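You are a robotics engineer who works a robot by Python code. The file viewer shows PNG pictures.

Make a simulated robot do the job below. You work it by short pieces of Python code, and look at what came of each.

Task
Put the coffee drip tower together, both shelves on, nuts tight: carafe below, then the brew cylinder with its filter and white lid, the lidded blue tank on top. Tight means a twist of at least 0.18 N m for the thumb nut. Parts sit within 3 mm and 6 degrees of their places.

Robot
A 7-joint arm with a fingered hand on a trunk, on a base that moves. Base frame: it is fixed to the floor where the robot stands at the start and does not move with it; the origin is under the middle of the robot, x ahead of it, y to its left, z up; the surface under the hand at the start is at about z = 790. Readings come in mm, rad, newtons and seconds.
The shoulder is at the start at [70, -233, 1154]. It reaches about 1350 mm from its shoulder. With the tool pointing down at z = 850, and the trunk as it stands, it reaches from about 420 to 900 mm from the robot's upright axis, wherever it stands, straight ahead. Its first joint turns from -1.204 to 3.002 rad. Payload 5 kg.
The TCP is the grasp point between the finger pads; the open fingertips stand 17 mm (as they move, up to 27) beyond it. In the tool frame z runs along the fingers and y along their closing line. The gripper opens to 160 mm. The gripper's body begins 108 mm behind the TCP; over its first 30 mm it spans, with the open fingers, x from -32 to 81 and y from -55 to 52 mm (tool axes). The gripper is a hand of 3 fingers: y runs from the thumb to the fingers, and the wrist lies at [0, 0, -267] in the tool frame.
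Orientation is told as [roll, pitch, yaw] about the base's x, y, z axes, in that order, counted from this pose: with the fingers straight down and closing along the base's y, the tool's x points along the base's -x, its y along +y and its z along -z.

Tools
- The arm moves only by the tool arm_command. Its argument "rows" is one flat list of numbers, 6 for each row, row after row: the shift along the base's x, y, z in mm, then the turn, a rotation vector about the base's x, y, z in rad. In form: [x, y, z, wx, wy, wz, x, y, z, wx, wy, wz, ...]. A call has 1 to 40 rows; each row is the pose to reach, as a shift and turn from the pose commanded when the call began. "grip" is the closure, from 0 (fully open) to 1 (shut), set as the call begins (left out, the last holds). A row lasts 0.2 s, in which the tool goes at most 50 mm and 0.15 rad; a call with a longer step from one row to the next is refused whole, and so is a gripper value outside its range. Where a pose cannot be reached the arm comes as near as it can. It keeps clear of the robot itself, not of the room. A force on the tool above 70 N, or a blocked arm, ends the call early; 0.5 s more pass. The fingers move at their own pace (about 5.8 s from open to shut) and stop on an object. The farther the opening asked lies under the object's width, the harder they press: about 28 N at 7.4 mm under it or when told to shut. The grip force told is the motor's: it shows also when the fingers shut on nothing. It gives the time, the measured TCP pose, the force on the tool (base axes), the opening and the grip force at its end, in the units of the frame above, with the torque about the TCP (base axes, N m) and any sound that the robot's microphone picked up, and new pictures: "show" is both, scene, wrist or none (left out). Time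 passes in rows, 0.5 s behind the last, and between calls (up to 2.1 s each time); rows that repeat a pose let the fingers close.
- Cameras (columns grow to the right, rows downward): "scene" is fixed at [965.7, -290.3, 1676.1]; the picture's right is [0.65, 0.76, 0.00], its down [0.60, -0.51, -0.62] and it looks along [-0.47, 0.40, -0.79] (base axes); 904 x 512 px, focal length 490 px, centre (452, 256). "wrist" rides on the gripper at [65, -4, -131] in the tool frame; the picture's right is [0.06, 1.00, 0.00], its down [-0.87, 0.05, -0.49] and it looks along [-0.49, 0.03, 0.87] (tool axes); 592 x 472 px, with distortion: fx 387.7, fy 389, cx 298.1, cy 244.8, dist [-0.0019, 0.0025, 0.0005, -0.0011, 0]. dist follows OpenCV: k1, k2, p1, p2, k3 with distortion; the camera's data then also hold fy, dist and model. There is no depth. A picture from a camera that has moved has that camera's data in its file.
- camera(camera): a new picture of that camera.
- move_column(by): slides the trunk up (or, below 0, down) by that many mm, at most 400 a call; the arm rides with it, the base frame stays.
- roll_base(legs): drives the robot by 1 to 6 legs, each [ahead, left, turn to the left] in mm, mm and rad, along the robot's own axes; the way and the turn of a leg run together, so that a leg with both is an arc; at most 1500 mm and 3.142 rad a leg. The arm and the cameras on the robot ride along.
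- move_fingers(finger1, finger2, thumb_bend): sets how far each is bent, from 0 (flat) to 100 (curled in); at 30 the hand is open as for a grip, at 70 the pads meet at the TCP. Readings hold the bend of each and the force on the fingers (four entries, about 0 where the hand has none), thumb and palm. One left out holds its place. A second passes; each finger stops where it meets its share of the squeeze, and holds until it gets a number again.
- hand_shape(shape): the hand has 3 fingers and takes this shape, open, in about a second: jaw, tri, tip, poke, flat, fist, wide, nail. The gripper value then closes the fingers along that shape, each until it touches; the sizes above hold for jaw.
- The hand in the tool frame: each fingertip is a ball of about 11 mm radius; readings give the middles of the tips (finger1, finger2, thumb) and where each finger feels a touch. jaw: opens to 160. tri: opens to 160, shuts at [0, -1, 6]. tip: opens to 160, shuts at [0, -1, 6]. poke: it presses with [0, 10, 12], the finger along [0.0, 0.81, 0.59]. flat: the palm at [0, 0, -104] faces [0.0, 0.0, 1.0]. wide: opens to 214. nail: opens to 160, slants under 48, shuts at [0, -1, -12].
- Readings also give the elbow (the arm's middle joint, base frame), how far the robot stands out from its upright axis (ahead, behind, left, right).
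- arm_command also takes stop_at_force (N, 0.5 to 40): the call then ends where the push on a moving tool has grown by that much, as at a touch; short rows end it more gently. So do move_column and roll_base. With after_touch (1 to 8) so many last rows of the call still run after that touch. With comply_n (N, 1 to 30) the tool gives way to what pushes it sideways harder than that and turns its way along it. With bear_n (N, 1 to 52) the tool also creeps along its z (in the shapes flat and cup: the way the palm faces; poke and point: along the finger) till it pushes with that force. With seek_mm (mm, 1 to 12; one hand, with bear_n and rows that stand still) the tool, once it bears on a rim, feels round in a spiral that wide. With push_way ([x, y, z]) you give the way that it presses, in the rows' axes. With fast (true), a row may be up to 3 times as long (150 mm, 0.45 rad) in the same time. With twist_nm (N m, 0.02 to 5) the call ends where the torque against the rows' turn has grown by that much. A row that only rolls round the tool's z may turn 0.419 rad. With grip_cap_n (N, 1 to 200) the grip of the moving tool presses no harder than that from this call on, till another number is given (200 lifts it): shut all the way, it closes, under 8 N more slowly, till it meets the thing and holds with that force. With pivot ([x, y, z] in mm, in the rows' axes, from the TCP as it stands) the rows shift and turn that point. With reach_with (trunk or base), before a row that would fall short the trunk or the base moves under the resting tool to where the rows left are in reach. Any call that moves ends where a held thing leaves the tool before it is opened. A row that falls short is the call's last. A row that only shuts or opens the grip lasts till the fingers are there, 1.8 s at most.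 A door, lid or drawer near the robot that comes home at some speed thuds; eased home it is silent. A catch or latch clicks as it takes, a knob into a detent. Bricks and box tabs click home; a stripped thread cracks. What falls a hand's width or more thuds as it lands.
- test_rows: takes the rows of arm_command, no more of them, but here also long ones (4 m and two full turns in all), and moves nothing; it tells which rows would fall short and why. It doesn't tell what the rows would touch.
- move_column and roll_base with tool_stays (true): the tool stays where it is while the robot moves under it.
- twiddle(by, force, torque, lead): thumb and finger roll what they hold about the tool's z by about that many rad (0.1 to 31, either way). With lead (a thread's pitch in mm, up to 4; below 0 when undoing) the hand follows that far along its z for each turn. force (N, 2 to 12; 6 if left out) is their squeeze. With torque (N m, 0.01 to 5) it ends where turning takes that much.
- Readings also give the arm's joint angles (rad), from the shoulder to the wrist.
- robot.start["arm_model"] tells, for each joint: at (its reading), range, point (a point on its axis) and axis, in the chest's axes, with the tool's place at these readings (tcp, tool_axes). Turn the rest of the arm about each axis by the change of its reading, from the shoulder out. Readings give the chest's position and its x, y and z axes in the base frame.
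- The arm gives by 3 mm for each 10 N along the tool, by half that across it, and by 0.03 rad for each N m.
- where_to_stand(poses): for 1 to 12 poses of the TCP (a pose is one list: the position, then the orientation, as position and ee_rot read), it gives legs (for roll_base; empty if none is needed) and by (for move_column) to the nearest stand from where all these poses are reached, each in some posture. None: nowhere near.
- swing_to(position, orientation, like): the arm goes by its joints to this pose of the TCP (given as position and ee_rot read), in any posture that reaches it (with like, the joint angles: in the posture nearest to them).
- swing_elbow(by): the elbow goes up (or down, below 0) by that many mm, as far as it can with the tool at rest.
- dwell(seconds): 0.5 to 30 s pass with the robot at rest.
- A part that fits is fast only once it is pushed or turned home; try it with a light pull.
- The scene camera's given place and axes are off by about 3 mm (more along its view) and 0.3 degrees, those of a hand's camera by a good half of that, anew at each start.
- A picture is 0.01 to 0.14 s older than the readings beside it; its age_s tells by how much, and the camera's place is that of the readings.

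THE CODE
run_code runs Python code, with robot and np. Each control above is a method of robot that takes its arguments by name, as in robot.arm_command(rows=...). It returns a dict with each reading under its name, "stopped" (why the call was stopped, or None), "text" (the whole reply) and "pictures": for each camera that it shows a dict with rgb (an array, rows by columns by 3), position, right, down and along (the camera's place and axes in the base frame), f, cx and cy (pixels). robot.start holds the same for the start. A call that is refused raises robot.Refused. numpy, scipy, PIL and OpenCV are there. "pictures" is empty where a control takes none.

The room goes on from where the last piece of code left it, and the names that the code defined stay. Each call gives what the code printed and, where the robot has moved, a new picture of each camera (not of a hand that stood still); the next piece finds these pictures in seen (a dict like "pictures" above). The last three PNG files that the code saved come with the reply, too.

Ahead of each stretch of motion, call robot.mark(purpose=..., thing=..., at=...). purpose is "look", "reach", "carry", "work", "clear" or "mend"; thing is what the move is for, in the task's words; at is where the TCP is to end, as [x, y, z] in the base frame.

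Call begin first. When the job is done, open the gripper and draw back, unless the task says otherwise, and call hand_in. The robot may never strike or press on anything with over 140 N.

Request:
begin()

```text
The code runs in /workdir/runs/start0.
time: 0.0
position: [567.0, 385.4, 1074.5]
ee_rot: [0.0, -0.003, 0.0]
ft_force: [-0.1, -0.3, 1.1]
wrist_torque: [0.01, -0.04, 0.01]
grip_width: 159.7
finger_force: 0.1
shape: jaw
bend: [30.0, 30.0, 30.0]
finger forces: [0.0, 0.0, 0.0, 0.1, 0.0, 0.0]
fingertips: [[15.0, 91.0, 6.3], [-14.9, 89.9, 7.0], [-0.3, -92.6, 5.2]]
joint angles: [2.129, -0.272, -1.621, 1.398, -1.457, 0.572, 1.689]
elbow: [522.5, -46.0, 1431.7]
trunk travel left (down, up): [-544.0, 396.0]
robot x, y, heading: [-1.9, -1.0, -0.002]
stands out: [623.0, 282.0, 488.0, 318.0]
chest position: [-10.4, 0.2, 1155.2]
chest axes: [[1.0, 0.0, 0.009], [0.0, 1.0, -0.0002], [-0.009, 0.0002, 1.0]]
at 0 s; pictures: scene, wrist
```

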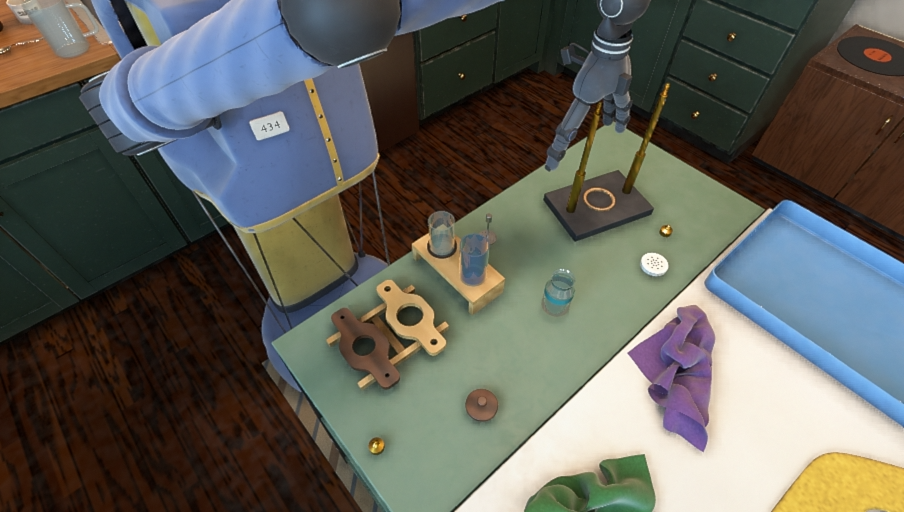

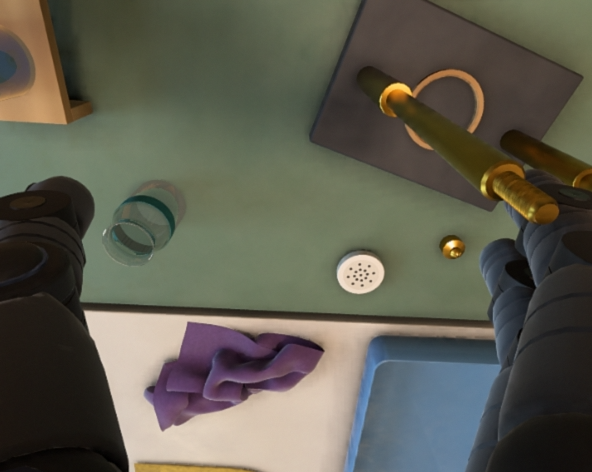

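```python
import numpy as np, cv2
from PIL import Image
S=robot.start
print(S.keys())
for k,v in S['pictures'].items():
    print(k,{a:(b if a!='rgb' else b.shape) for a,b in v.items()})
print(S['arm_model'])
def crop(img,x0,y0,x1,y1,s,name):
    c=cv2.resize(np.ascontiguousarray(img[y0:y1,x0:x1]),None,fx=s,fy=s,interpolation=cv2.INTER_CUBIC)
    Image.fromarray(c).save(name)
sc=S['pictures']['scene']['rgb']
crop(sc,310,190,530,410,5,'a.png')
crop(sc,520,70,720,330,4,'b.png')
crop(sc,340,360,540,480,5,'c.png')
```

```text
dict_keys(['stopped', 'text', 'time', 'position', 'ee_rot', 'ft_force', 'wrist_torque', 'grip_width', 'finger_force', 'shape', 'bend', 'finger forces', 'fingertips', 'joint angles', 'elbow', 'trunk travel left (down, up)', 'robot x, y, heading', 'stands out', 'chest position', 'chest axes', 'pictures', 'arm_model'])
scene {'position': array([ 965.7, -290.3, 1676.1]), 'right': array([0.6503, 0.7597, 0.    ]), 'down': array([ 0.5989, -0.5126, -0.6153]), 'along': array([-0.4675,  0.4001, -0.7883]), 'f': 490.1, 'cx': 452.0, 'cy': 256.0, 'age_s': 0.04, 'rgb': (512, 904, 3)}
wrist {'position': array([ 500.4,  381.8, 1202.6]), 'right': array([-6.100e-02,  9.981e-01, -7.000e-04]), 'down': array([0.8686, 0.0534, 0.4927]), 'along': array([ 0.4917,  0.0294, -0.8703]), 'f': 387.7, 'cx': 298.1, 'cy': 244.8, 'fy': 389.0, 'dist': array([-0.0019,  0.0025,  0.0005, -0.0011,  0.    ]), 'model': 'radial', 'age_s': 0.022, 'rgb': (472, 592, 3)}
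{'at': [2.1293, -0.2721, -1.62176, 1.39818, -1.45735, 0.57212, 1.6893], 'range': [[-1.15192, 2.96706], [-0.40143, 2.56563], [-2.56563, 2.56563], [0.03491, 2.51327], [-1.46608, 1.46608], [-2.00713, 2.00713], [-3.00197, 3.00197]], 'point': [[80.3, -145.5, -2.2], [80.3, -233.5, -2.2], [218.7, -188.2, 82.6], [534.0, -46.3, 273.5], [541.1, 379.0, 253.3], [590.4, 385.0, 173.3], [589.4, 385.0, 118.3]], 'axis': [[0.0, -1.0, -0.0002], [0.5223, 0.0002, -0.8528], [0.8214, 0.2687, 0.5031], [-0.5333, 0.0488, 0.8445], [0.8439, 0.0995, 0.5272], [-0.1183, 0.993, 0.002], [-0.017, 0.0, -0.9999]], 'slides': [False, False, False, False, False, False, False], 'tcp': [585.8, 385.0, -93.4], 'tool_axes': [[-0.9999, -0.0002, 0.017], [-0.0002, 1.0, 0.0], [-0.017, 0.0, -0.9999]]}
at 0 s; pictures: a.png, b.png, c.png
```

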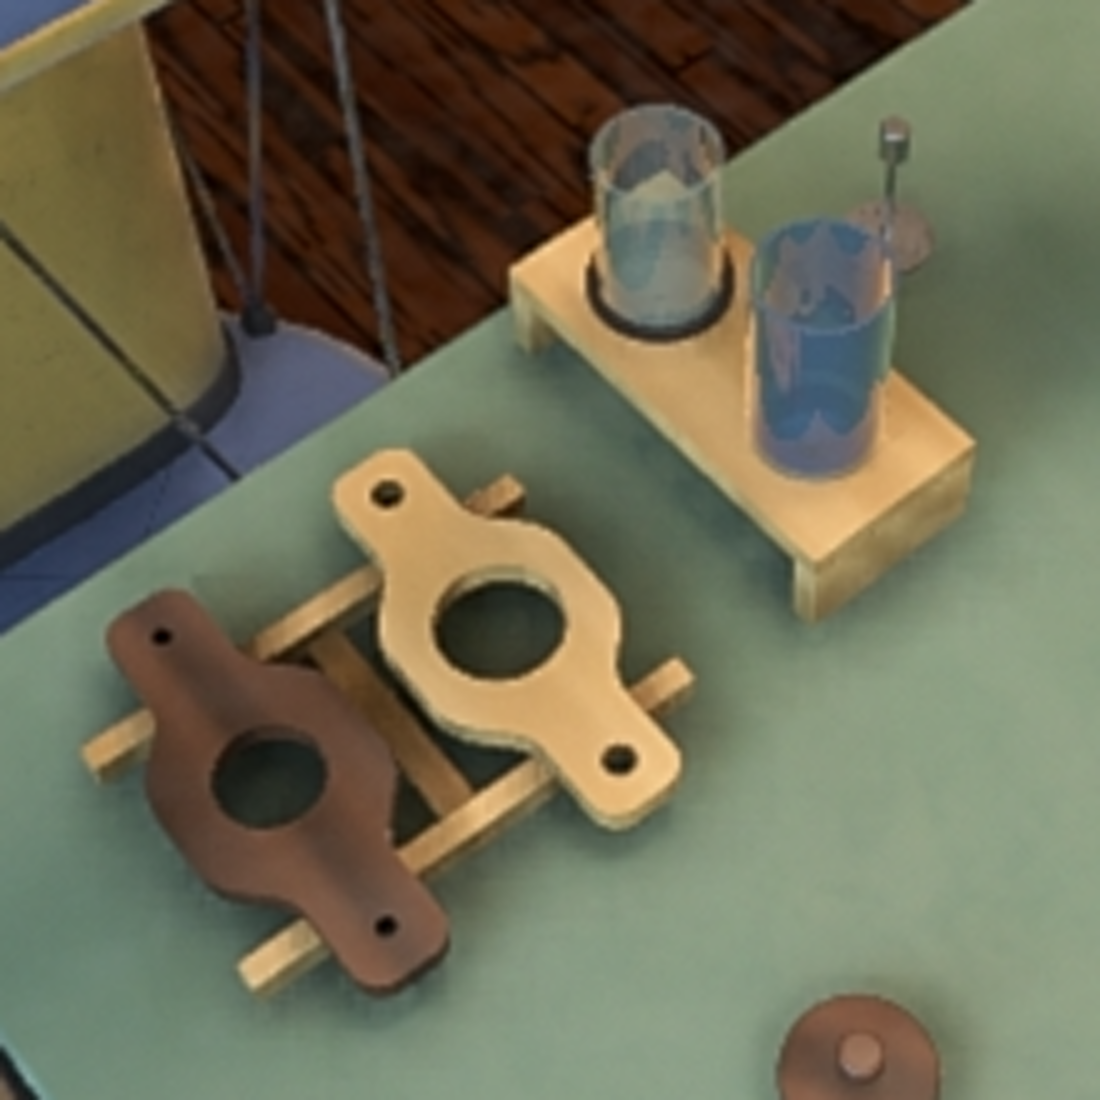

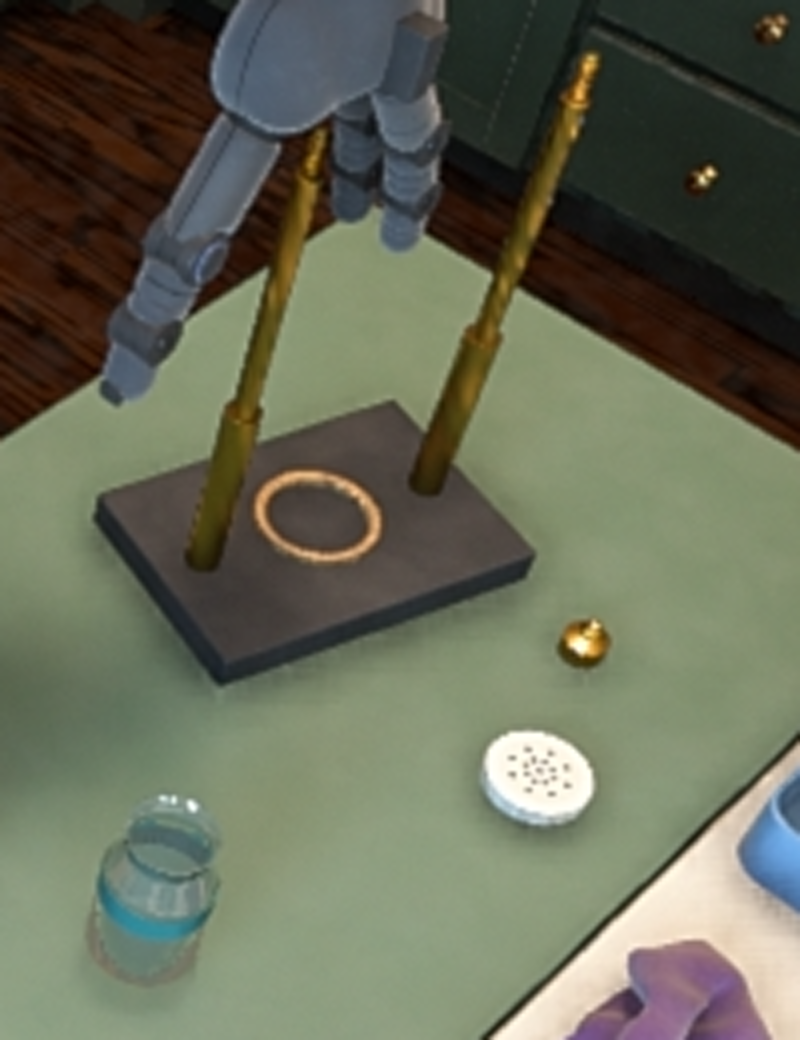

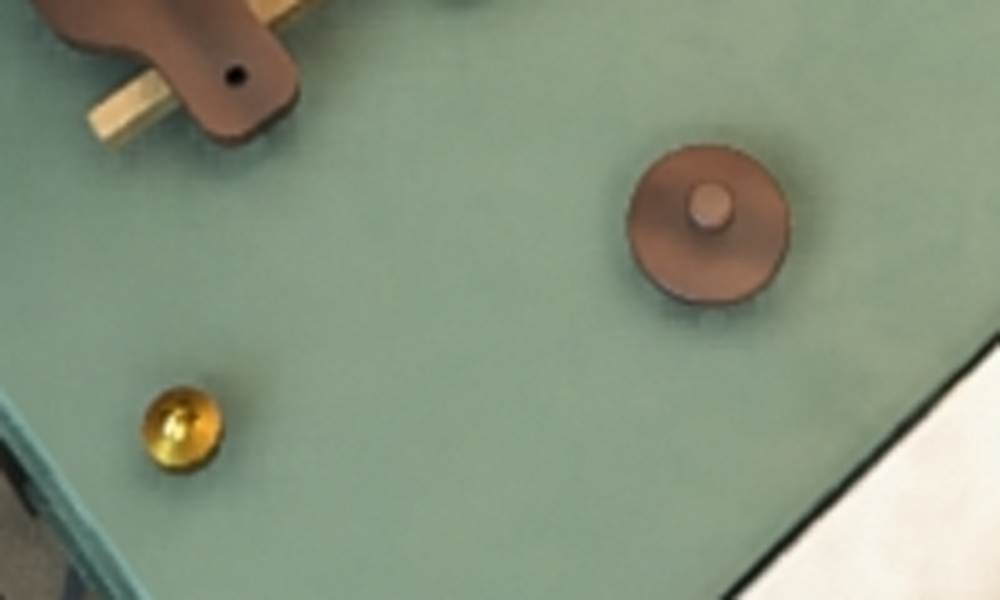

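```python
wr=S['pictures']['wrist']['rgb']
crop(wr,300,0,592,300,4,'a.png')
crop(wr,0,0,230,290,4,'b.png')
crop(sc,410,195,520,320,9,'c.png')
def ray(cam,u,v):
    x=(u-cam['cx'])/cam['f']; y=(v-cam['cy'])/cam.get('fy',cam['f'])
    if 'dist' in cam:
        K=np.array([[cam['f'],0,cam['cx']],[0,cam['fy'],cam['cy']],[0,0,1]])
        x,y=cv2.undistortPoints(np.array([[[u,v]]],float),K,np.array(cam['dist']))[0,0]
    d=np.array(cam['right'])*x+np.array(cam['down'])*y+np.array(cam['along'])
    return np.array(cam['position'],float),d/np.linalg.norm(d)
def onz(cam,u,v,z):
    p,d=ray(cam,u,v); return p+d*(z-p[2])/d[2]
def proj(cam,P):
    P=np.atleast_2d(np.array(P,float))-cam['position']
    Q=np.stack([P@cam['right'],P@cam['down'],P@cam['along']],1)
    K=np.array([[cam['f'],0,cam['cx']],[0,cam.get('fy',cam['f']),cam['cy']],[0,0,1]])
    r=cv2.projectPoints(Q,np.zeros(3),np.zeros(3),K,np.array(cam.get('dist',np.zeros(5)),float))[0][:,0]
    return r[0] if len(r)==1 else r
def tri(obs):
    A=np.zeros((3,3));b=np.zeros(3);R=[]
    for c,u,v in obs:
        p,d=ray(c,u,v);M=np.eye(3)-np.outer(d,d);A+=M;b+=M@p;R.append((p,M))
    X=np.linalg.solve(A,b)
    return X.round(1),[round(float(np.linalg.norm(M@(X-p))),1) for p,M in R]
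np.set_printoptions(suppress=True,precision=3,linewidth=150)
C0=S['pictures']['scene'];W0=S['pictures']['wrist']
print('white lid',tri([(C0,520+539/4-.5,70+771/4-.5),(W0,360.5,274)]))
print('ring',tri([(C0,520+317/4-.5,70+515/4-.5),(W0,444,110)]))
print('base corner near',tri([(C0,520+222/4-.5,70+664/4-.5),(W0,311,136)]))
print('base corner far',tri([(C0,520+394/4-.5,70+401/4-.5),(W0,583,76)]))
print('post1 step',tri([(C0,520+243/4-.5,70+412/4-.5),(W0,396,99)]))
print('post1 step2',tri([(C0,520+311/4-.5,70+175/4-.5),(W0,503,182)]))
print('nut',tri([(C0,520+592/4-.5,70+627/4-.5),(W0,455,252)]))
print('carafe top',tri([(C0,520+173/4-.5,70+835/4-.5),(W0,128.5,243.5)]))
```

```text
white lid (array([757.5, 473.9, 813.3]), [1.8, 1.8])
ring (array([560.4, 520.3, 831.9]), [0.8, 0.8])
base corner near (array([594.6, 399.9, 816.6]), [0.2, 0.2])
base corner far (array([525.2, 640.3, 827.5]), [1.9, 1.9])
post1 step (array([537.3, 446.2, 942.7]), [0.2, 0.2])
post1 step2 (array([ 537.4,  445.5, 1095.5]), [1.8, 1.8])
nut (array([716.7, 577.6, 820.7]), [3.0, 3.0])
carafe top (array([684. , 236.7, 892. ]), [0.1, 0.1])
at 0 s; pictures: a.png, b.png, c.png
```

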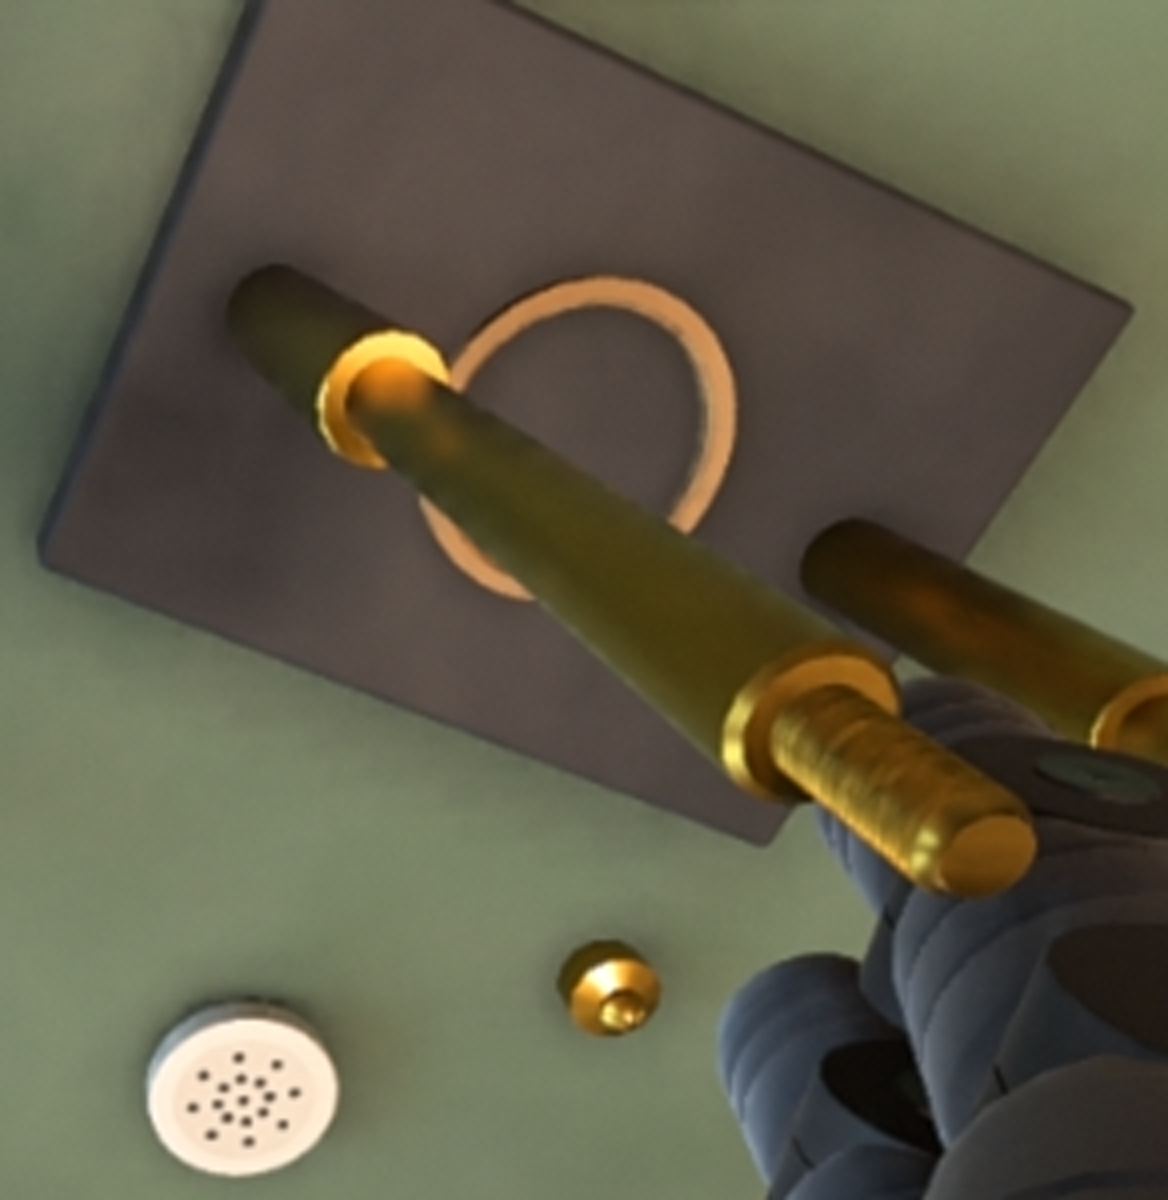

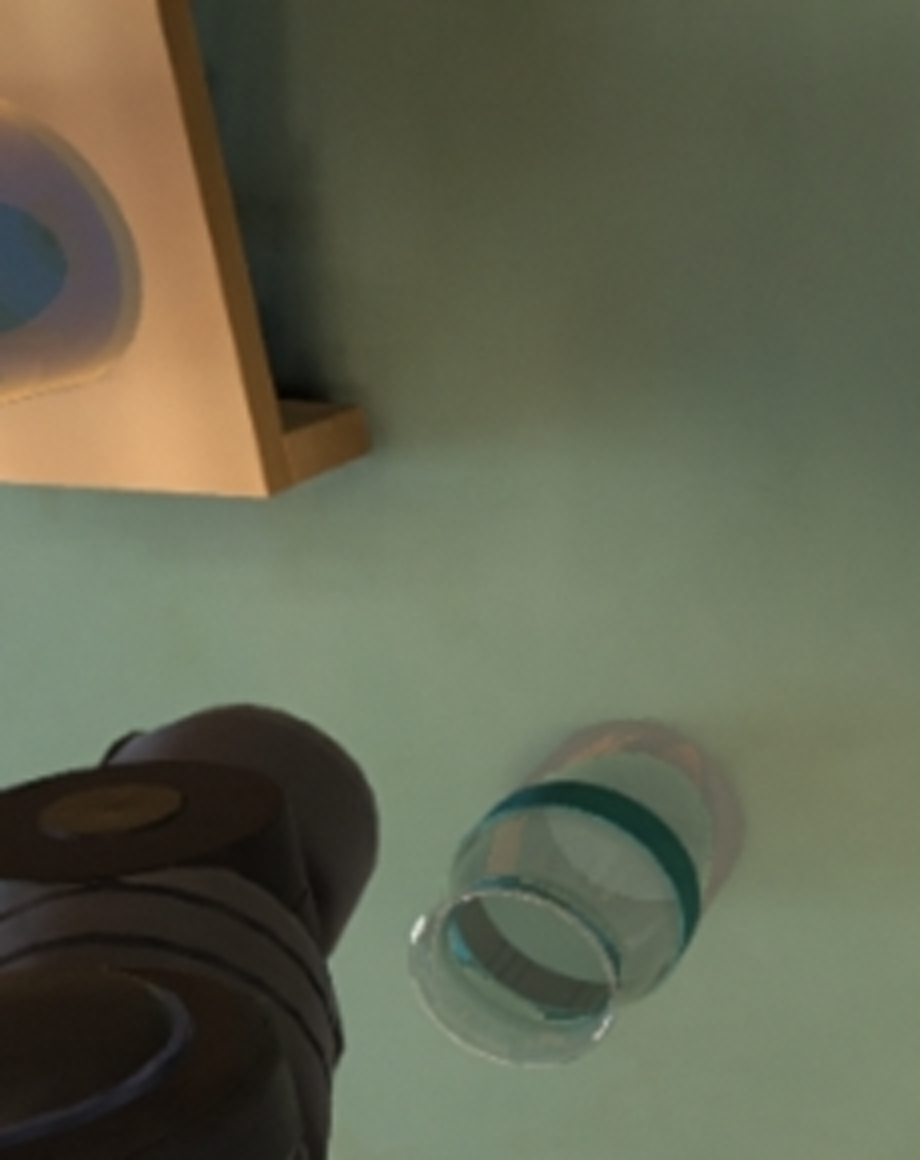

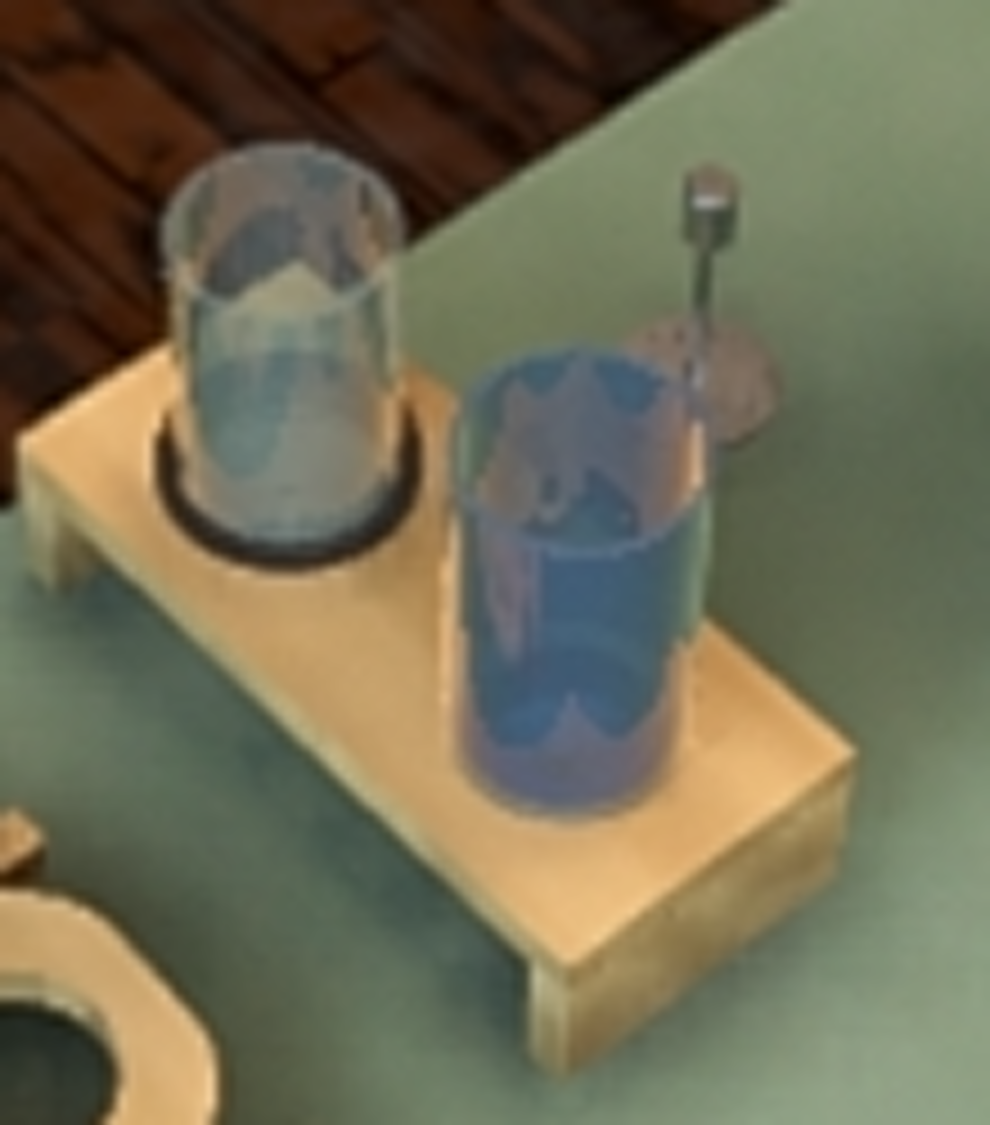

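```python
def sp(x0,y0,s,u,v): return (x0+(u+.5)/s-.5,y0+(v+.5)/s-.5)
b=lambda u,v:(C0,*sp(520,70,4,u,v)); wa=lambda u,v:(W0,*sp(300,0,4,u,v)); wb=lambda u,v:(W0,*sp(0,0,4,u,v)); c9=lambda u,v:(C0,*sp(410,195,9,u,v))
pairs={'near corner':(b(222,664),wa(55,565)),'far corner':(b(394,401),wa(1134,308)),'right corner':(b(535,553),wa(765,847)),
'ring':(b(317,515),wa(575,440)),'step1':(b(243,412),wa(385,400)),'step2':(b(311,175),wa(813,727)),'lid':(b(539,771),wa(243,1101)),
'rack corner':(c9(857,750),wb(270,497)),'rack foot':(c9(838,866),wb(370,452)),'post2 step':(b(483,337),wa(1160,740))}
for k,p in pairs.items(): print(k,tri(p),[onz(*q,805).round(1) for q in p])
crop(sc,530,60,690,250,6,'a.png')
```

```text
near corner (array([597.1, 401. , 817.7]), [2.7, 2.7]) [array([589.9, 409. , 805. ]), array([602.4, 403.4, 805. ])]
far corner (array([525.6, 640.6, 827.2]), [1.8, 1.8]) [array([514.5, 667.3, 805. ]), array([526.1, 654. , 805. ])]
right corner (array([661.9, 600.2, 823.8]), [1.8, 1.8]) [array([655.6, 622.3, 805. ]), array([668.7, 609.1, 805. ])]
ring (array([560.5, 520.1, 831.5]), [1.2, 1.2]) [array([548.3, 546.8, 805. ]), array([563.9, 528.9, 805. ])]
step1 (array([537.7, 446.2, 942.6]), [0.2, 0.2]) [array([457.2, 584.2, 805. ]), array([557.6, 480.5, 805. ])]
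step2 (array([ 537.5,  445.8, 1095.1]), [1.9, 1.9]) [array([323.9, 817.3, 805. ]), array([633.1, 611.3, 805. ])]
lid (array([758.1, 473.6, 813.9]), [1.5, 1.5]) [array([756.6, 483.3, 805. ]), array([762.7, 474.4, 805. ])]
rack corner (array([589.3, 178. , 845.1]), [1.4, 1.4]) [array([569.8, 199.8, 805. ]), array([600.7, 156. , 805. ])]
rack foot (array([588.8, 178. , 796.5]), [1.5, 1.5]) [array([591.1, 172.8, 805. ]), array([588.1, 183.1, 805. ])]
post2 step (array([585.9, 594.5, 943.7]), [1.1, 1.1]) [array([513.9, 764. , 805. ]), array([630.8, 706.6, 805. ])]
at 0 s; pictures: a.png
```

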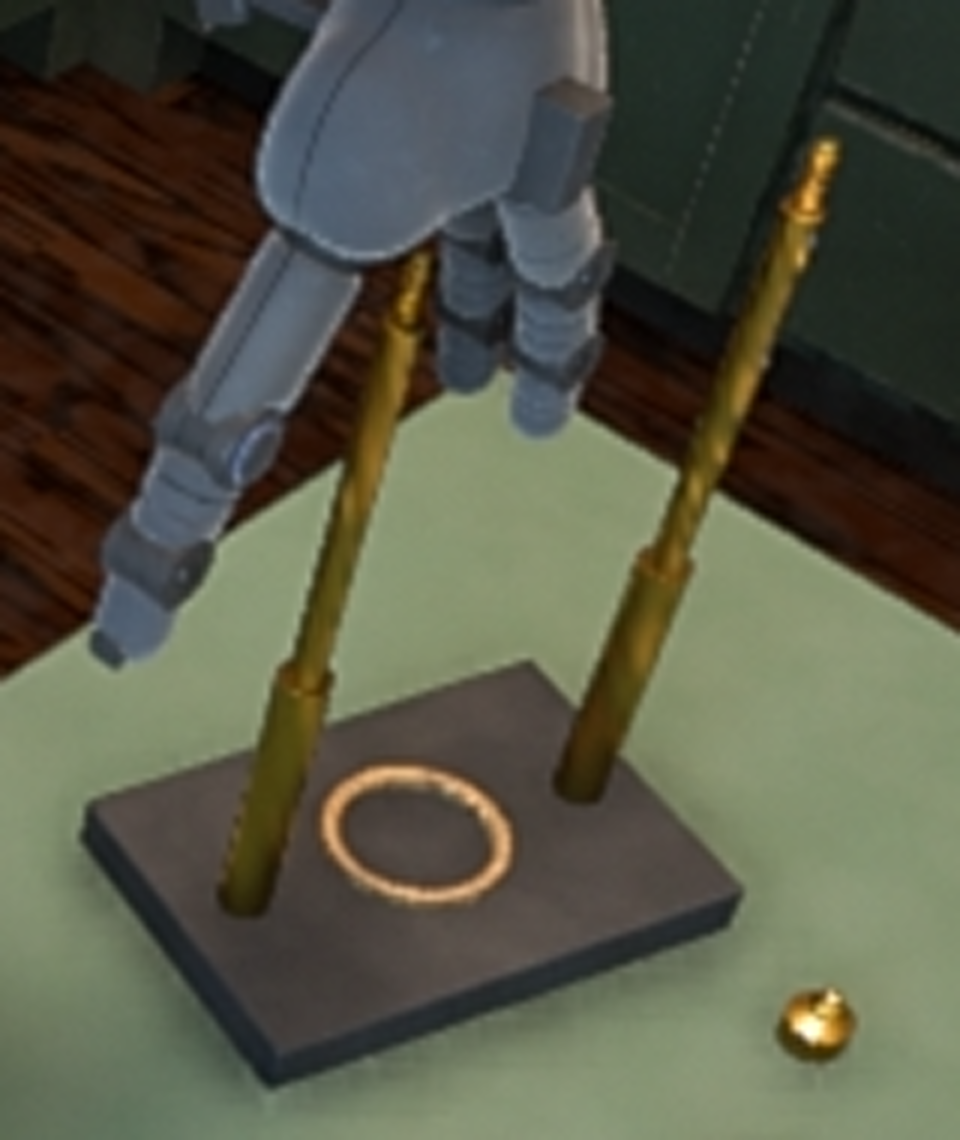

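```python
def topview(cam,x0,x1,y0,y1,z,s,name=None,grid=20):
    # image: right=+y, down=+x
    ys=np.arange(y0,y1,1/s); xs=np.arange(x0,x1,1/s)
    Y,X=np.meshgrid(ys,xs)
    P=np.stack([X.ravel(),Y.ravel(),np.full(X.size,z)],1)-cam['position']
    a=P@cam['right']/(P@cam['along']); bb=P@cam['down']/(P@cam['along'])
    if 'dist' in cam:
        k1,k2,p1,p2,k3=cam['dist']; r2=a*a+bb*bb; k=1+k1*r2+k2*r2*r2
        a,bb=a*k+2*p1*a*bb+p2*(r2+2*a*a), bb*k+p1*(r2+2*bb*bb)+2*p2*a*bb
    u=(a*cam['f']+cam['cx']).reshape(X.shape).astype(np.float32); v=(bb*cam.get('fy',cam['f'])+cam['cy']).reshape(X.shape).astype(np.float32)
    im=cv2.remap(np.ascontiguousarray(cam['rgb']),u,v,cv2.INTER_CUBIC)
    if name:
        o=im.copy()
        if grid:
            for x in np.arange(np.ceil(x0/grid)*grid,x1,grid):
                cv2.putText(o,str(int(x)),(0,int((x-x0)*s)+4),0,0.4,(255,255,0),1)
                for y in np.arange(np.ceil(y0/grid)*grid,y1,grid):
                    cv2.drawMarker(o,(int(round((y-y0)*s)),int(round((x-x0)*s))),(255,0,0),cv2.MARKER_CROSS,5,1)
            for y in np.arange(np.ceil(y0/grid)*grid,y1,grid):
                cv2.putText(o,str(int(y)),(int((y-y0)*s)-12,12),0,0.4,(255,255,0),1)
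        Image.fromarray(o).save(name)
    return im
topview(C0,380,660,-200,100,830,3.5,'a.png')
topview(C0,300,900,-300,800,795,1.2,'b.png',50)
crop(sc,535,0,665,180,6,'c.png')
a5=lambda u,v:(C0,*sp(310,190,5,u,v))
for z in (820,830,840):
    L=[onz(*a5(*p),z) for p in [(387,493),(619,759),(161,636),(386,925)]]
    print(z,L,np.linalg.norm(L[0]-L[1]),np.linalg.norm(L[2]-L[3]))
```

```text
820 [array([434.31 , -15.859, 820.   ]), array([594.949, -20.762, 820.   ]), array([ 431.599, -126.246,  820.   ]), array([ 592.015, -130.453,  820.   ])] 160.7132673242692 160.4716052303725
830 [array([440.517, -19.065, 830.   ]), array([599.279, -23.911, 830.   ]), array([ 437.838, -128.163,  830.   ]), array([ 596.38, -132.32,  830.  ])] 158.83599519105732 158.59715592269362
840 [array([446.724, -22.27 , 840.   ]), array([603.61 , -27.059, 840.   ]), array([ 444.076, -130.079,  840.   ]), array([ 600.745, -134.187,  840.   ])] 156.95872305784556 156.72270661501486
at 0 s; pictures: a.png, b.png, c.png
```

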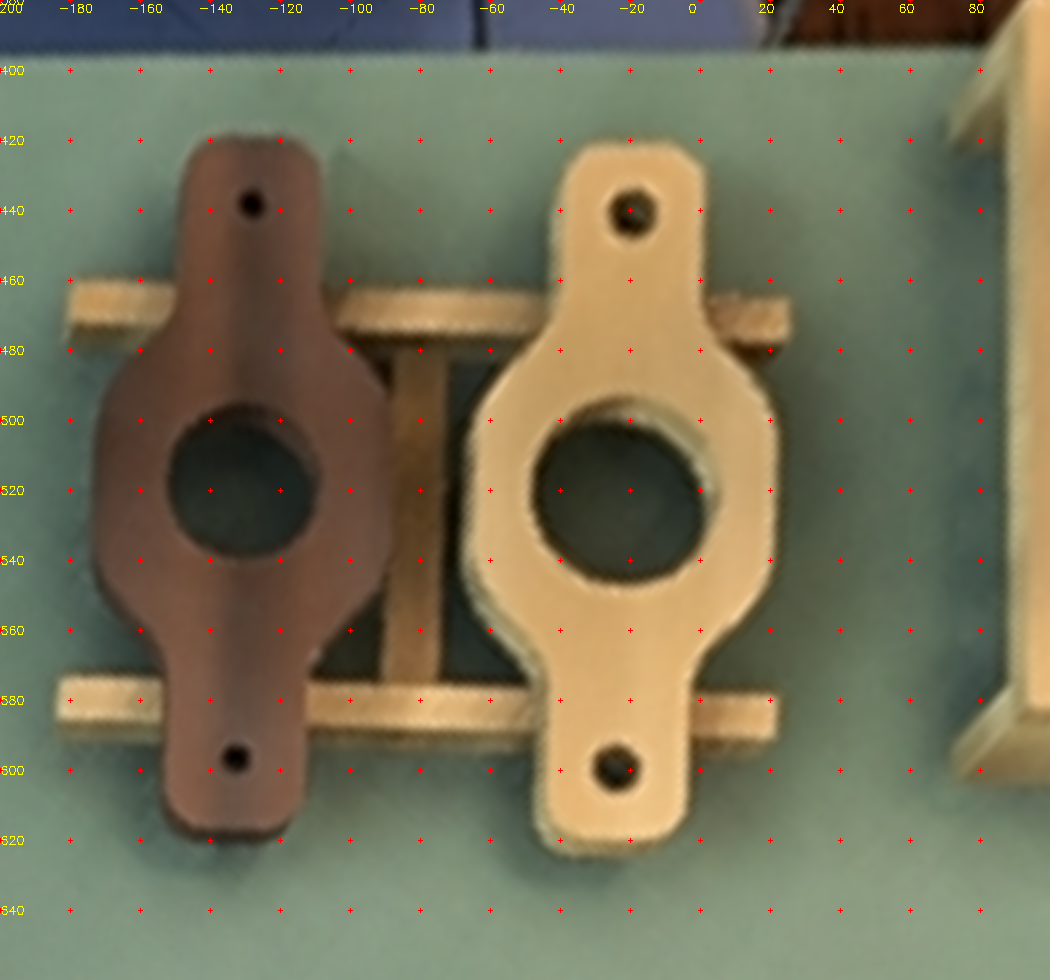

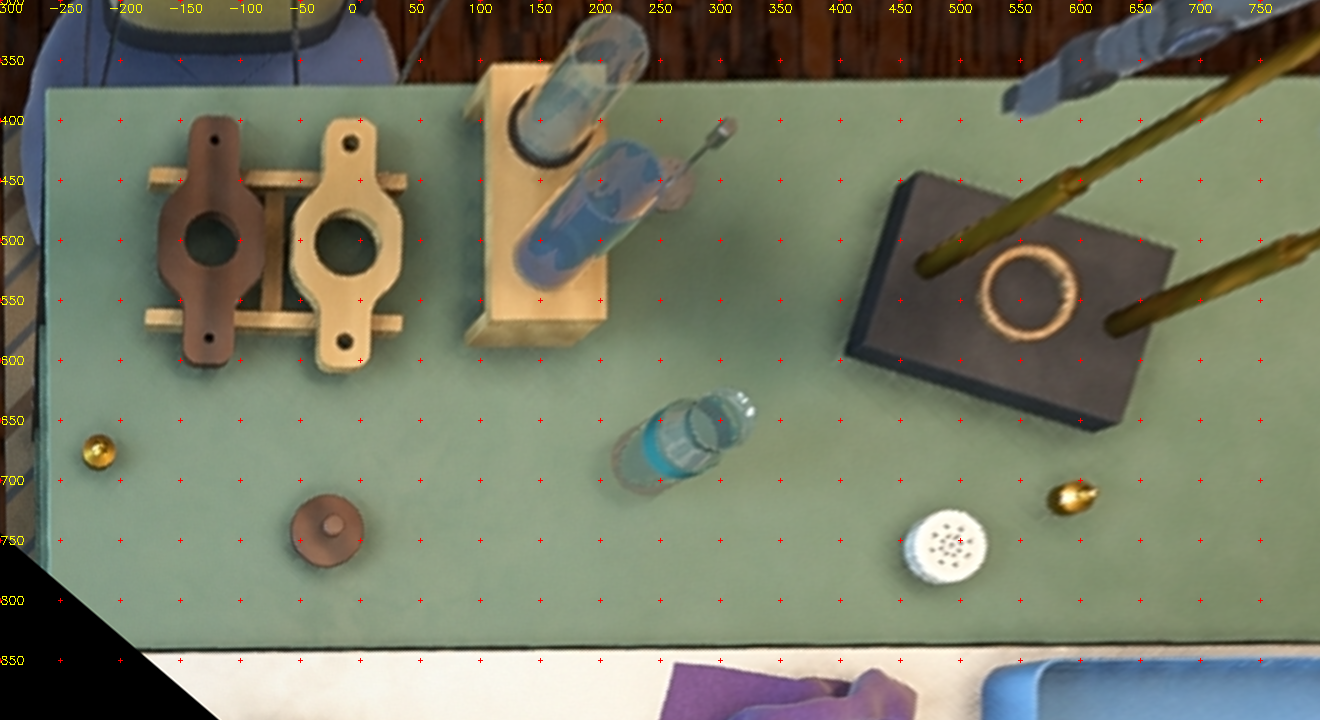

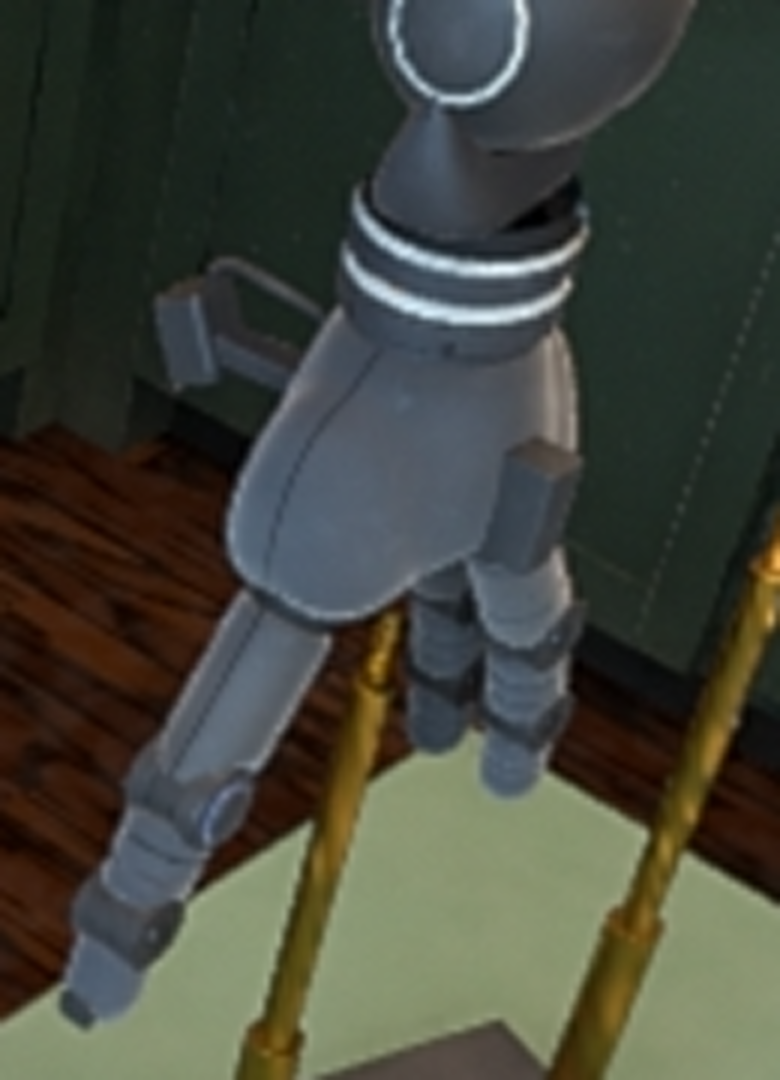

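```python
D=np.radians
poses=[[684,237,860,0,0,D(-18)],[561,520,885,0,0,D(-18)],[525,10,838,0,0,0],[528,531,1150,0,0,D(72)],[528,531,950,0,0,D(72)],[432,137,920,0,0,D(-18)],
[757,474,808,0,0,D(-18)],[522,-166,838,0,0,0],[683,-219,808,0,0,0],[716,577,808,0,0,0],[561,520,1280,0,0,D(-18)],[586,594,1130,0,0,0]]
r=robot.where_to_stand(poses=poses);print(r['text'])
P0=np.array(S['position'])
for p in poses:
    r=robot.test_rows(rows=[*map(float,np.array(p[:3])-P0),0,0,float(p[5])]);print(p,r['text'])
```

```text
legs: [[-75.0, 300.0, 0.0]]
by: 0.0
[684, 237, 860, 0, 0, np.float64(-0.3141592653589793)] every row is in reach
fingertips at the last pose, as now bent (base frame): [[699.0, 328.0, 852.0], [727.0, 318.0, 851.0], [657.0, 149.0, 853.0]]
[561, 520, 885, 0, 0, np.float64(-0.3141592653589793)] would fall short: row 1 (row 1: the arm would meet the robot's body; short by 160.0 mm and 0.227 rad; no clear posture reaches the last pose from here; it does with the base 0.0 mm ahead and 100.0 to the left; it does with the tool turned by [0.227, 0.122, 0.0] rad about the base axes; with reach_with the robot looks for a place from which the rows are in reach)
fingertips at the last pose, as now bent (base frame): [[576.0, 611.0, 877.0], [604.0, 601.0, 876.0], [534.0, 432.0, 878.0]]
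[525, 10, 838, 0, 0, 0] every row is in reach
fingertips at the last pose, as now bent (base frame): [[511.0, 101.0, 830.0], [541.0, 100.0, 829.0], [526.0, -82.0, 831.0]]
[528, 531, 1150, 0, 0, np.float64(1.2566370614359172)] would fall short: row 1 (row 1: the arm would meet the robot's body; short by 141.0 mm and 1.047 rad; no clear posture reaches the last pose from here; it does with the base 0.0 mm ahead and 100.0 to the left and the trunk moved by 150.0; it does with the tool turned by [0.471, 0.244, 0.0] rad about the base axes; with reach_with the robot looks for a place from which the rows are in reach)
fingertips at the last pose, as now bent (base frame): [[438.0, 545.0, 1142.0], [448.0, 573.0, 1141.0], [617.0, 502.0, 1143.0]]
[528, 531, 950, 0, 0, np.float64(1.2566370614359172)] would fall short: row 1 (row 1: the arm would meet the robot's body; short by 149.0 mm and 0.96 rad; no clear posture reaches the last pose from here; it does with the base 0.0 mm ahead and 100.0 to the left; it does with the tool turned by [0.471, 0.244, 0.0] rad about the base axes; with reach_with the robot looks for a place from which the rows are in reach)
fingertips at the last pose, as now bent (base frame): [[438.0, 545.0, 942.0], [448.0, 573.0, 941.0], [617.0, 502.0, 943.0]]
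[432, 137, 920, 0, 0, np.float64(-0.3141592653589793)] every row is in reach
fingertips at the last pose, as now bent (base frame): [[447.0, 228.0, 912.0], [475.0, 218.0, 911.0], [405.0, 49.0, 913.0]]
[757, 474, 808, 0, 0, np.float64(-0.3141592653589793)] would fall short: row 1 (row 1: the arm would meet the robot's body; short by 215.0 mm and 0.192 rad; no clear posture reaches the last pose from here; it does with the base 71.0 mm ahead and 71.0 to the left; it does with the tool turned by [0.244, -0.087, 0.0] rad about the base axes; with reach_with the robot looks for a place from which the rows are in reach)
fingertips at the last pose, as now bent (base frame): [[772.0, 565.0, 800.0], [800.0, 555.0, 799.0], [730.0, 386.0, 801.0]]
[522, -166, 838, 0, 0, 0] every row is in reach
fingertips at the last pose, as now bent (base frame): [[508.0, -75.0, 830.0], [538.0, -76.0, 829.0], [523.0, -258.0, 831.0]]
[683, -219, 808, 0, 0, 0] every row is in reach
fingertips at the last pose, as now bent (base frame): [[669.0, -128.0, 800.0], [699.0, -129.0, 799.0], [684.0, -311.0, 801.0]]
[716, 577, 808, 0, 0, 0] would fall short: row 1 (row 1: the arm would meet the robot's body; short by 293.0 mm and 0.0 rad; no clear posture reaches the last pose from here; it does with the base 141.0 mm ahead and 141.0 to the left; it does with the tool turned by [0.524, 0.0, 0.0] rad about the base axes; with reach_with the robot looks for a place from which the rows are in reach)
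fingertips at the last pose, as now bent (base frame): [[702.0, 668.0, 800.0], [732.0, 667.0, 799.0], [717.0, 485.0, 801.0]]
[561, 520, 1280, 0, 0, np.float64(-0.3141592653589793)] would fall short: row 1 (row 1: the arm would meet the robot's body; short by 206.0 mm and 0.262 rad; no clear posture reaches the last pose from here; it does with the base 0.0 mm ahead and 100.0 to the left and the trunk moved by 300.0; it does with the tool turned by [0.471, 0.244, 0.0] rad about the base axes; with reach_with the robot looks for a place from which the rows are in reach)
fingertips at the last pose, as now bent (base frame): [[576.0, 611.0, 1272.0], [604.0, 601.0, 1271.0], [534.0, 432.0, 1273.0]]
[586, 594, 1130, 0, 0, 0] would fall short: row 1 (row 1: the arm would meet the robot's body; short by 184.0 mm and 0.0 rad; no clear posture reaches the last pose from here; it does with the base 0.0 mm ahead and 200.0 to the left; it does with the tool turned by [0.524, 0.0, 0.0] rad about the base axes; with reach_with the robot looks for a place from which the rows are in reach)
fingertips at the last pose, as now bent (base frame): [[572.0, 685.0, 1122.0], [602.0, 684.0, 1121.0], [587.0, 502.0, 1123.0]]
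at 0 s; pictures: scene, wrist
```

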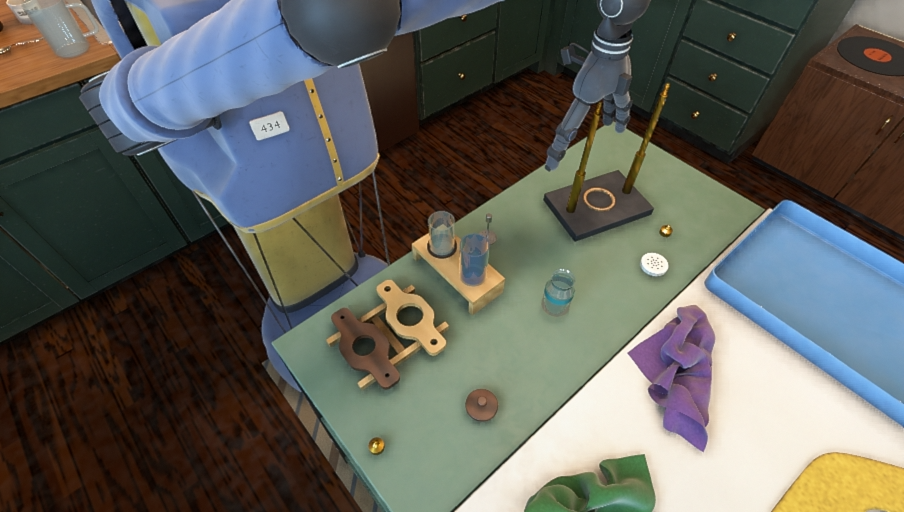

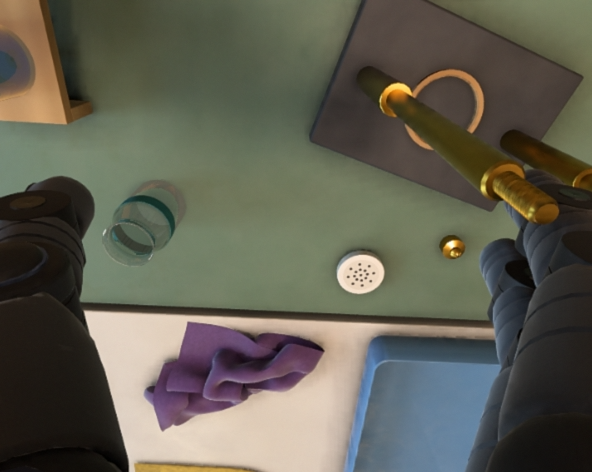

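```python
from scipy.spatial.transform import Rotation as Ro
from scipy.optimize import least_squares, minimize
AM=S['arm_model']; q0=np.array(AM['at']); rng=np.array(AM['range']); pts=np.array(AM['point']); axs=np.array(AM['axis'])
R0=np.diag([-1.,1,-1])
def rod(a,t):
    K=np.array([[0,-a[2],a[1]],[a[2],0,-a[0]],[-a[1],a[0],0]]);return np.eye(3)+np.sin(t)*K+(1-np.cos(t))*K@K
axs=axs/np.linalg.norm(axs,axis=1)[:,None]
def fk(q):
    R=np.eye(3);t=np.zeros(3);J=[]
    for i in range(7):
        J.append(R@pts[i]+t)
        Ri=rod(axs[i],q[i]-q0[i]); t=t+R@(pts[i]-Ri@pts[i]); R=R@Ri
    return R@np.array(AM['tcp'])+t,R@np.array(AM['tool_axes']).T,np.array(J)
def ik(p,yaw,chest,qi=None,head=0):
    H=Ro.from_euler('z',head).as_matrix()
    Rt=H.T@Ro.from_euler('z',yaw).as_matrix()@R0; pt=H.T@(np.array(p)-chest)
    def f(q):
        P,R,J=fk(q); m=np.minimum(q-rng[:,0],rng[:,1]-q)
        return np.r_[P-pt,300*(R-Rt).ravel(),0.5*np.exp(-2*m)]
    r=least_squares(f,np.clip(qi if qi is not None else [1.5,0.5,-1.2,1.4,-1,0.5,1],rng[:,0]+.01,rng[:,1]-.01),bounds=(rng[:,0],rng[:,1]),max_nfev=60)
    q=r.x;return q,np.linalg.norm(r.fun[:12]),np.min(np.minimum(q-rng[:,0],rng[:,1]-q))
for ch in ([-10,400,1155],[-10,400,1350],[-60,400,1350],[-10,500,1350],[-10,450,1450]):
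    print(ch,[(round(e),round(m,2)) for q,e,m in (ik(p[:3],p[5],np.array(ch)) for p in poses)].__repr__().replace('np.float64',''))
```

```text
[-10, 400, 1155] [(0, (0.32)), (0, (0.4)), (0, (0.12)), (0, (0.43)), (0, (0.41)), (37, (0.0)), (0, (0.35)), (8, (0.0)), (0, (0.09)), (0, (0.3)), (0, (0.28)), (0, (0.44))]
[-10, 400, 1350] [(0, (0.32)), (0, (0.32)), (0, (0.26)), (0, (0.36)), (0, (0.43)), (10, (0.0)), (0, (0.32)), (0, (0.21)), (0, (0.3)), (0, (0.33)), (0, (0.44)), (0, (0.33))]
[-60, 400, 1350] [(0, (0.32)), (0, (0.32)), (0, (0.28)), (0, (0.33)), (0, (0.44)), (0, (0.08)), (0, (0.32)), (0, (0.23)), (0, (0.31)), (0, (0.31)), (0, (0.33)), (0, (0.32))]
[-10, 500, 1350] [(0, (0.32)), (0, (0.39)), (0, (0.23)), (0, (0.28)), (0, (0.31)), (0, (0.02)), (0, (0.32)), (0, (0.2)), (0, (0.29)), (0, (0.33)), (0, (0.41)), (0, (0.42))]
[-10, 450, 1450] [(0, (0.33)), (0, (0.36)), (0, (0.36)), (0, (0.33)), (0, (0.36)), (0, (0.1)), (0, (0.31)), (0, (0.38)), (0, (0.42)), (0, (0.3)), (0, (0.4)), (0, (0.35))]
at 0 s; pictures: none, as the robot has not moved
```

```python
import time
t=time.time()
poses2=poses+[[432,137,1100,0,0,D(-18)],[452,259,1100,0,0,D(-18)],[533,135,1100,0,0,D(-18)],[452,259,880,0,0,D(-18)]]
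for ch in ([-60,400,1450],[-100,400,1400],[-100,400,1450],[-100,350,1400],[-120,450,1400],[-150,400,1400],[-75,380,1500]):
    o=[ik(p[:3],p[5],np.array(ch)) for p in poses2]
    print(ch,' '.join(f'{e:.0f}/{m:.2f}' for q,e,m in o))
ch=np.array([-100,400,1420])
for p in poses2:
    q,e,m=ik(p[:3],p[5],ch);print(p[:3],q,fk(q)[2][3]+ch)
print(time.time()-t)
```

```text
[-60, 400, 1450] 0/0.34 0/0.31 0/0.37 0/0.36 0/0.34 0/0.18 0/0.35 0/0.37 0/0.41 0/0.31 0/0.37 0/0.35 0/0.03 0/0.09 0/0.25 0/0.29
[-100, 400, 1400] 0/0.34 0/0.33 0/0.32 0/0.40 0/0.42 0/0.21 0/0.30 0/0.31 0/0.36 0/0.33 0/0.41 0/0.29 0/0.10 0/0.16 0/0.26 0/0.30
[-100, 400, 1450] 0/0.33 0/0.31 0/0.37 0/0.35 0/0.41 0/0.26 0/0.30 0/0.37 0/0.40 0/0.33 0/0.35 0/0.31 0/0.12 0/0.18 0/0.28 0/0.33
[-100, 350, 1400] 0/0.33 0/0.29 0/0.32 0/0.40 0/0.35 0/0.20 0/0.28 0/0.32 0/0.37 0/0.26 0/0.35 0/0.27 0/0.10 0/0.19 0/0.28 0/0.31
[-120, 450, 1400] 0/0.33 0/0.33 0/0.33 0/0.40 0/0.37 0/0.26 0/0.32 0/0.31 0/0.37 0/0.30 0/0.31 0/0.31 0/0.16 0/0.19 0/0.23 0/0.30
[-150, 400, 1400] 0/0.32 0/0.33 0/0.34 0/0.32 0/0.36 0/0.31 0/0.28 0/0.32 0/0.37 0/0.30 0/0.32 0/0.34 0/0.22 0/0.28 0/0.27 0/0.30
[-75, 380, 1500] 0/0.33 0/0.30 0/0.41 0/0.44 0/0.34 0/0.27 0/0.32 0/0.43 0/0.46 0/0.31 0/0.44 0/0.31 0/0.09 0/0.16 0/0.29 0/0.31
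[684, 237, 860] [ 1.573  0.538 -1.998  1.634 -1.141 -0.032  1.405] [ 480.244  -91.57  1398.781]
[561, 520, 885] [ 1.623  0.117 -2.011  1.734 -1.134 -0.026  1.916] [ 542.294  134.892 1426.173]
[525, 10, 838] [ 1.534  1.028 -2.024  1.954 -1.117 -0.2    0.885] [ 298.238 -297.023 1386.732]
[528, 531, 1150] [ 2.066  0.126 -1.945  1.928 -1.115  0.347  0.534] [ 483.314  130.749 1667.994]
[528, 531, 950] [ 1.795  0.072 -2.076  1.857 -1.045  0.075  0.493] [ 533.811  159.265 1520.153]
[432, 137, 920] [ 1.725  0.879 -2.139  2.287 -1.158 -0.221  1.65 ] [ 362.023 -245.761 1452.872]
[757, 474, 808] [ 1.476  0.086 -1.99   1.167 -1.136  0.068  1.432] [ 538.281  152.677 1344.478]
[522, -166, 838] [ 1.476  1.25  -1.93   1.793 -1.13  -0.13   0.521] [ 188.5   -355.342 1382.652]
[683, -219, 808] [ 1.467  0.997 -1.968  1.299 -1.08   0.068  0.331] [ 310.627 -286.349 1365.68 ]
[716, 577, 808] [ 1.447 -0.046 -1.95   1.128 -1.177  0.036  1.207] [ 533.014  227.519 1330.081]
[561, 520, 1280] [ 2.242  0.153 -1.933  1.836 -1.151  0.566  1.997] [ 430.524  115.51  1751.857]
[586, 594, 1130] [ 2.014  0.007 -1.97   1.703 -1.123  0.38   1.695] [ 496.245  197.586 1640.811]
[432, 137, 1100] [ 2.15   0.881 -2.186  2.407 -1.208  0.122  1.753] [ 313.02  -247.115 1605.193]
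[452, 259, 1100] [ 2.084  0.614 -2.096  2.345 -1.135  0.144  1.968] [ 407.945 -130.474 1631.865]
[533, 135, 1100] [ 2.112  0.813 -2.188  2.174 -1.196  0.175  1.596] [ 343.387 -220.307 1606.068]
[452, 259, 880] [ 1.6    0.618 -2.057  2.185 -1.164 -0.253  1.825] [ 457.783 -131.58  1409.83 ]
6.347373962402344
at 0 s; pictures: none, as the robot has not moved
```

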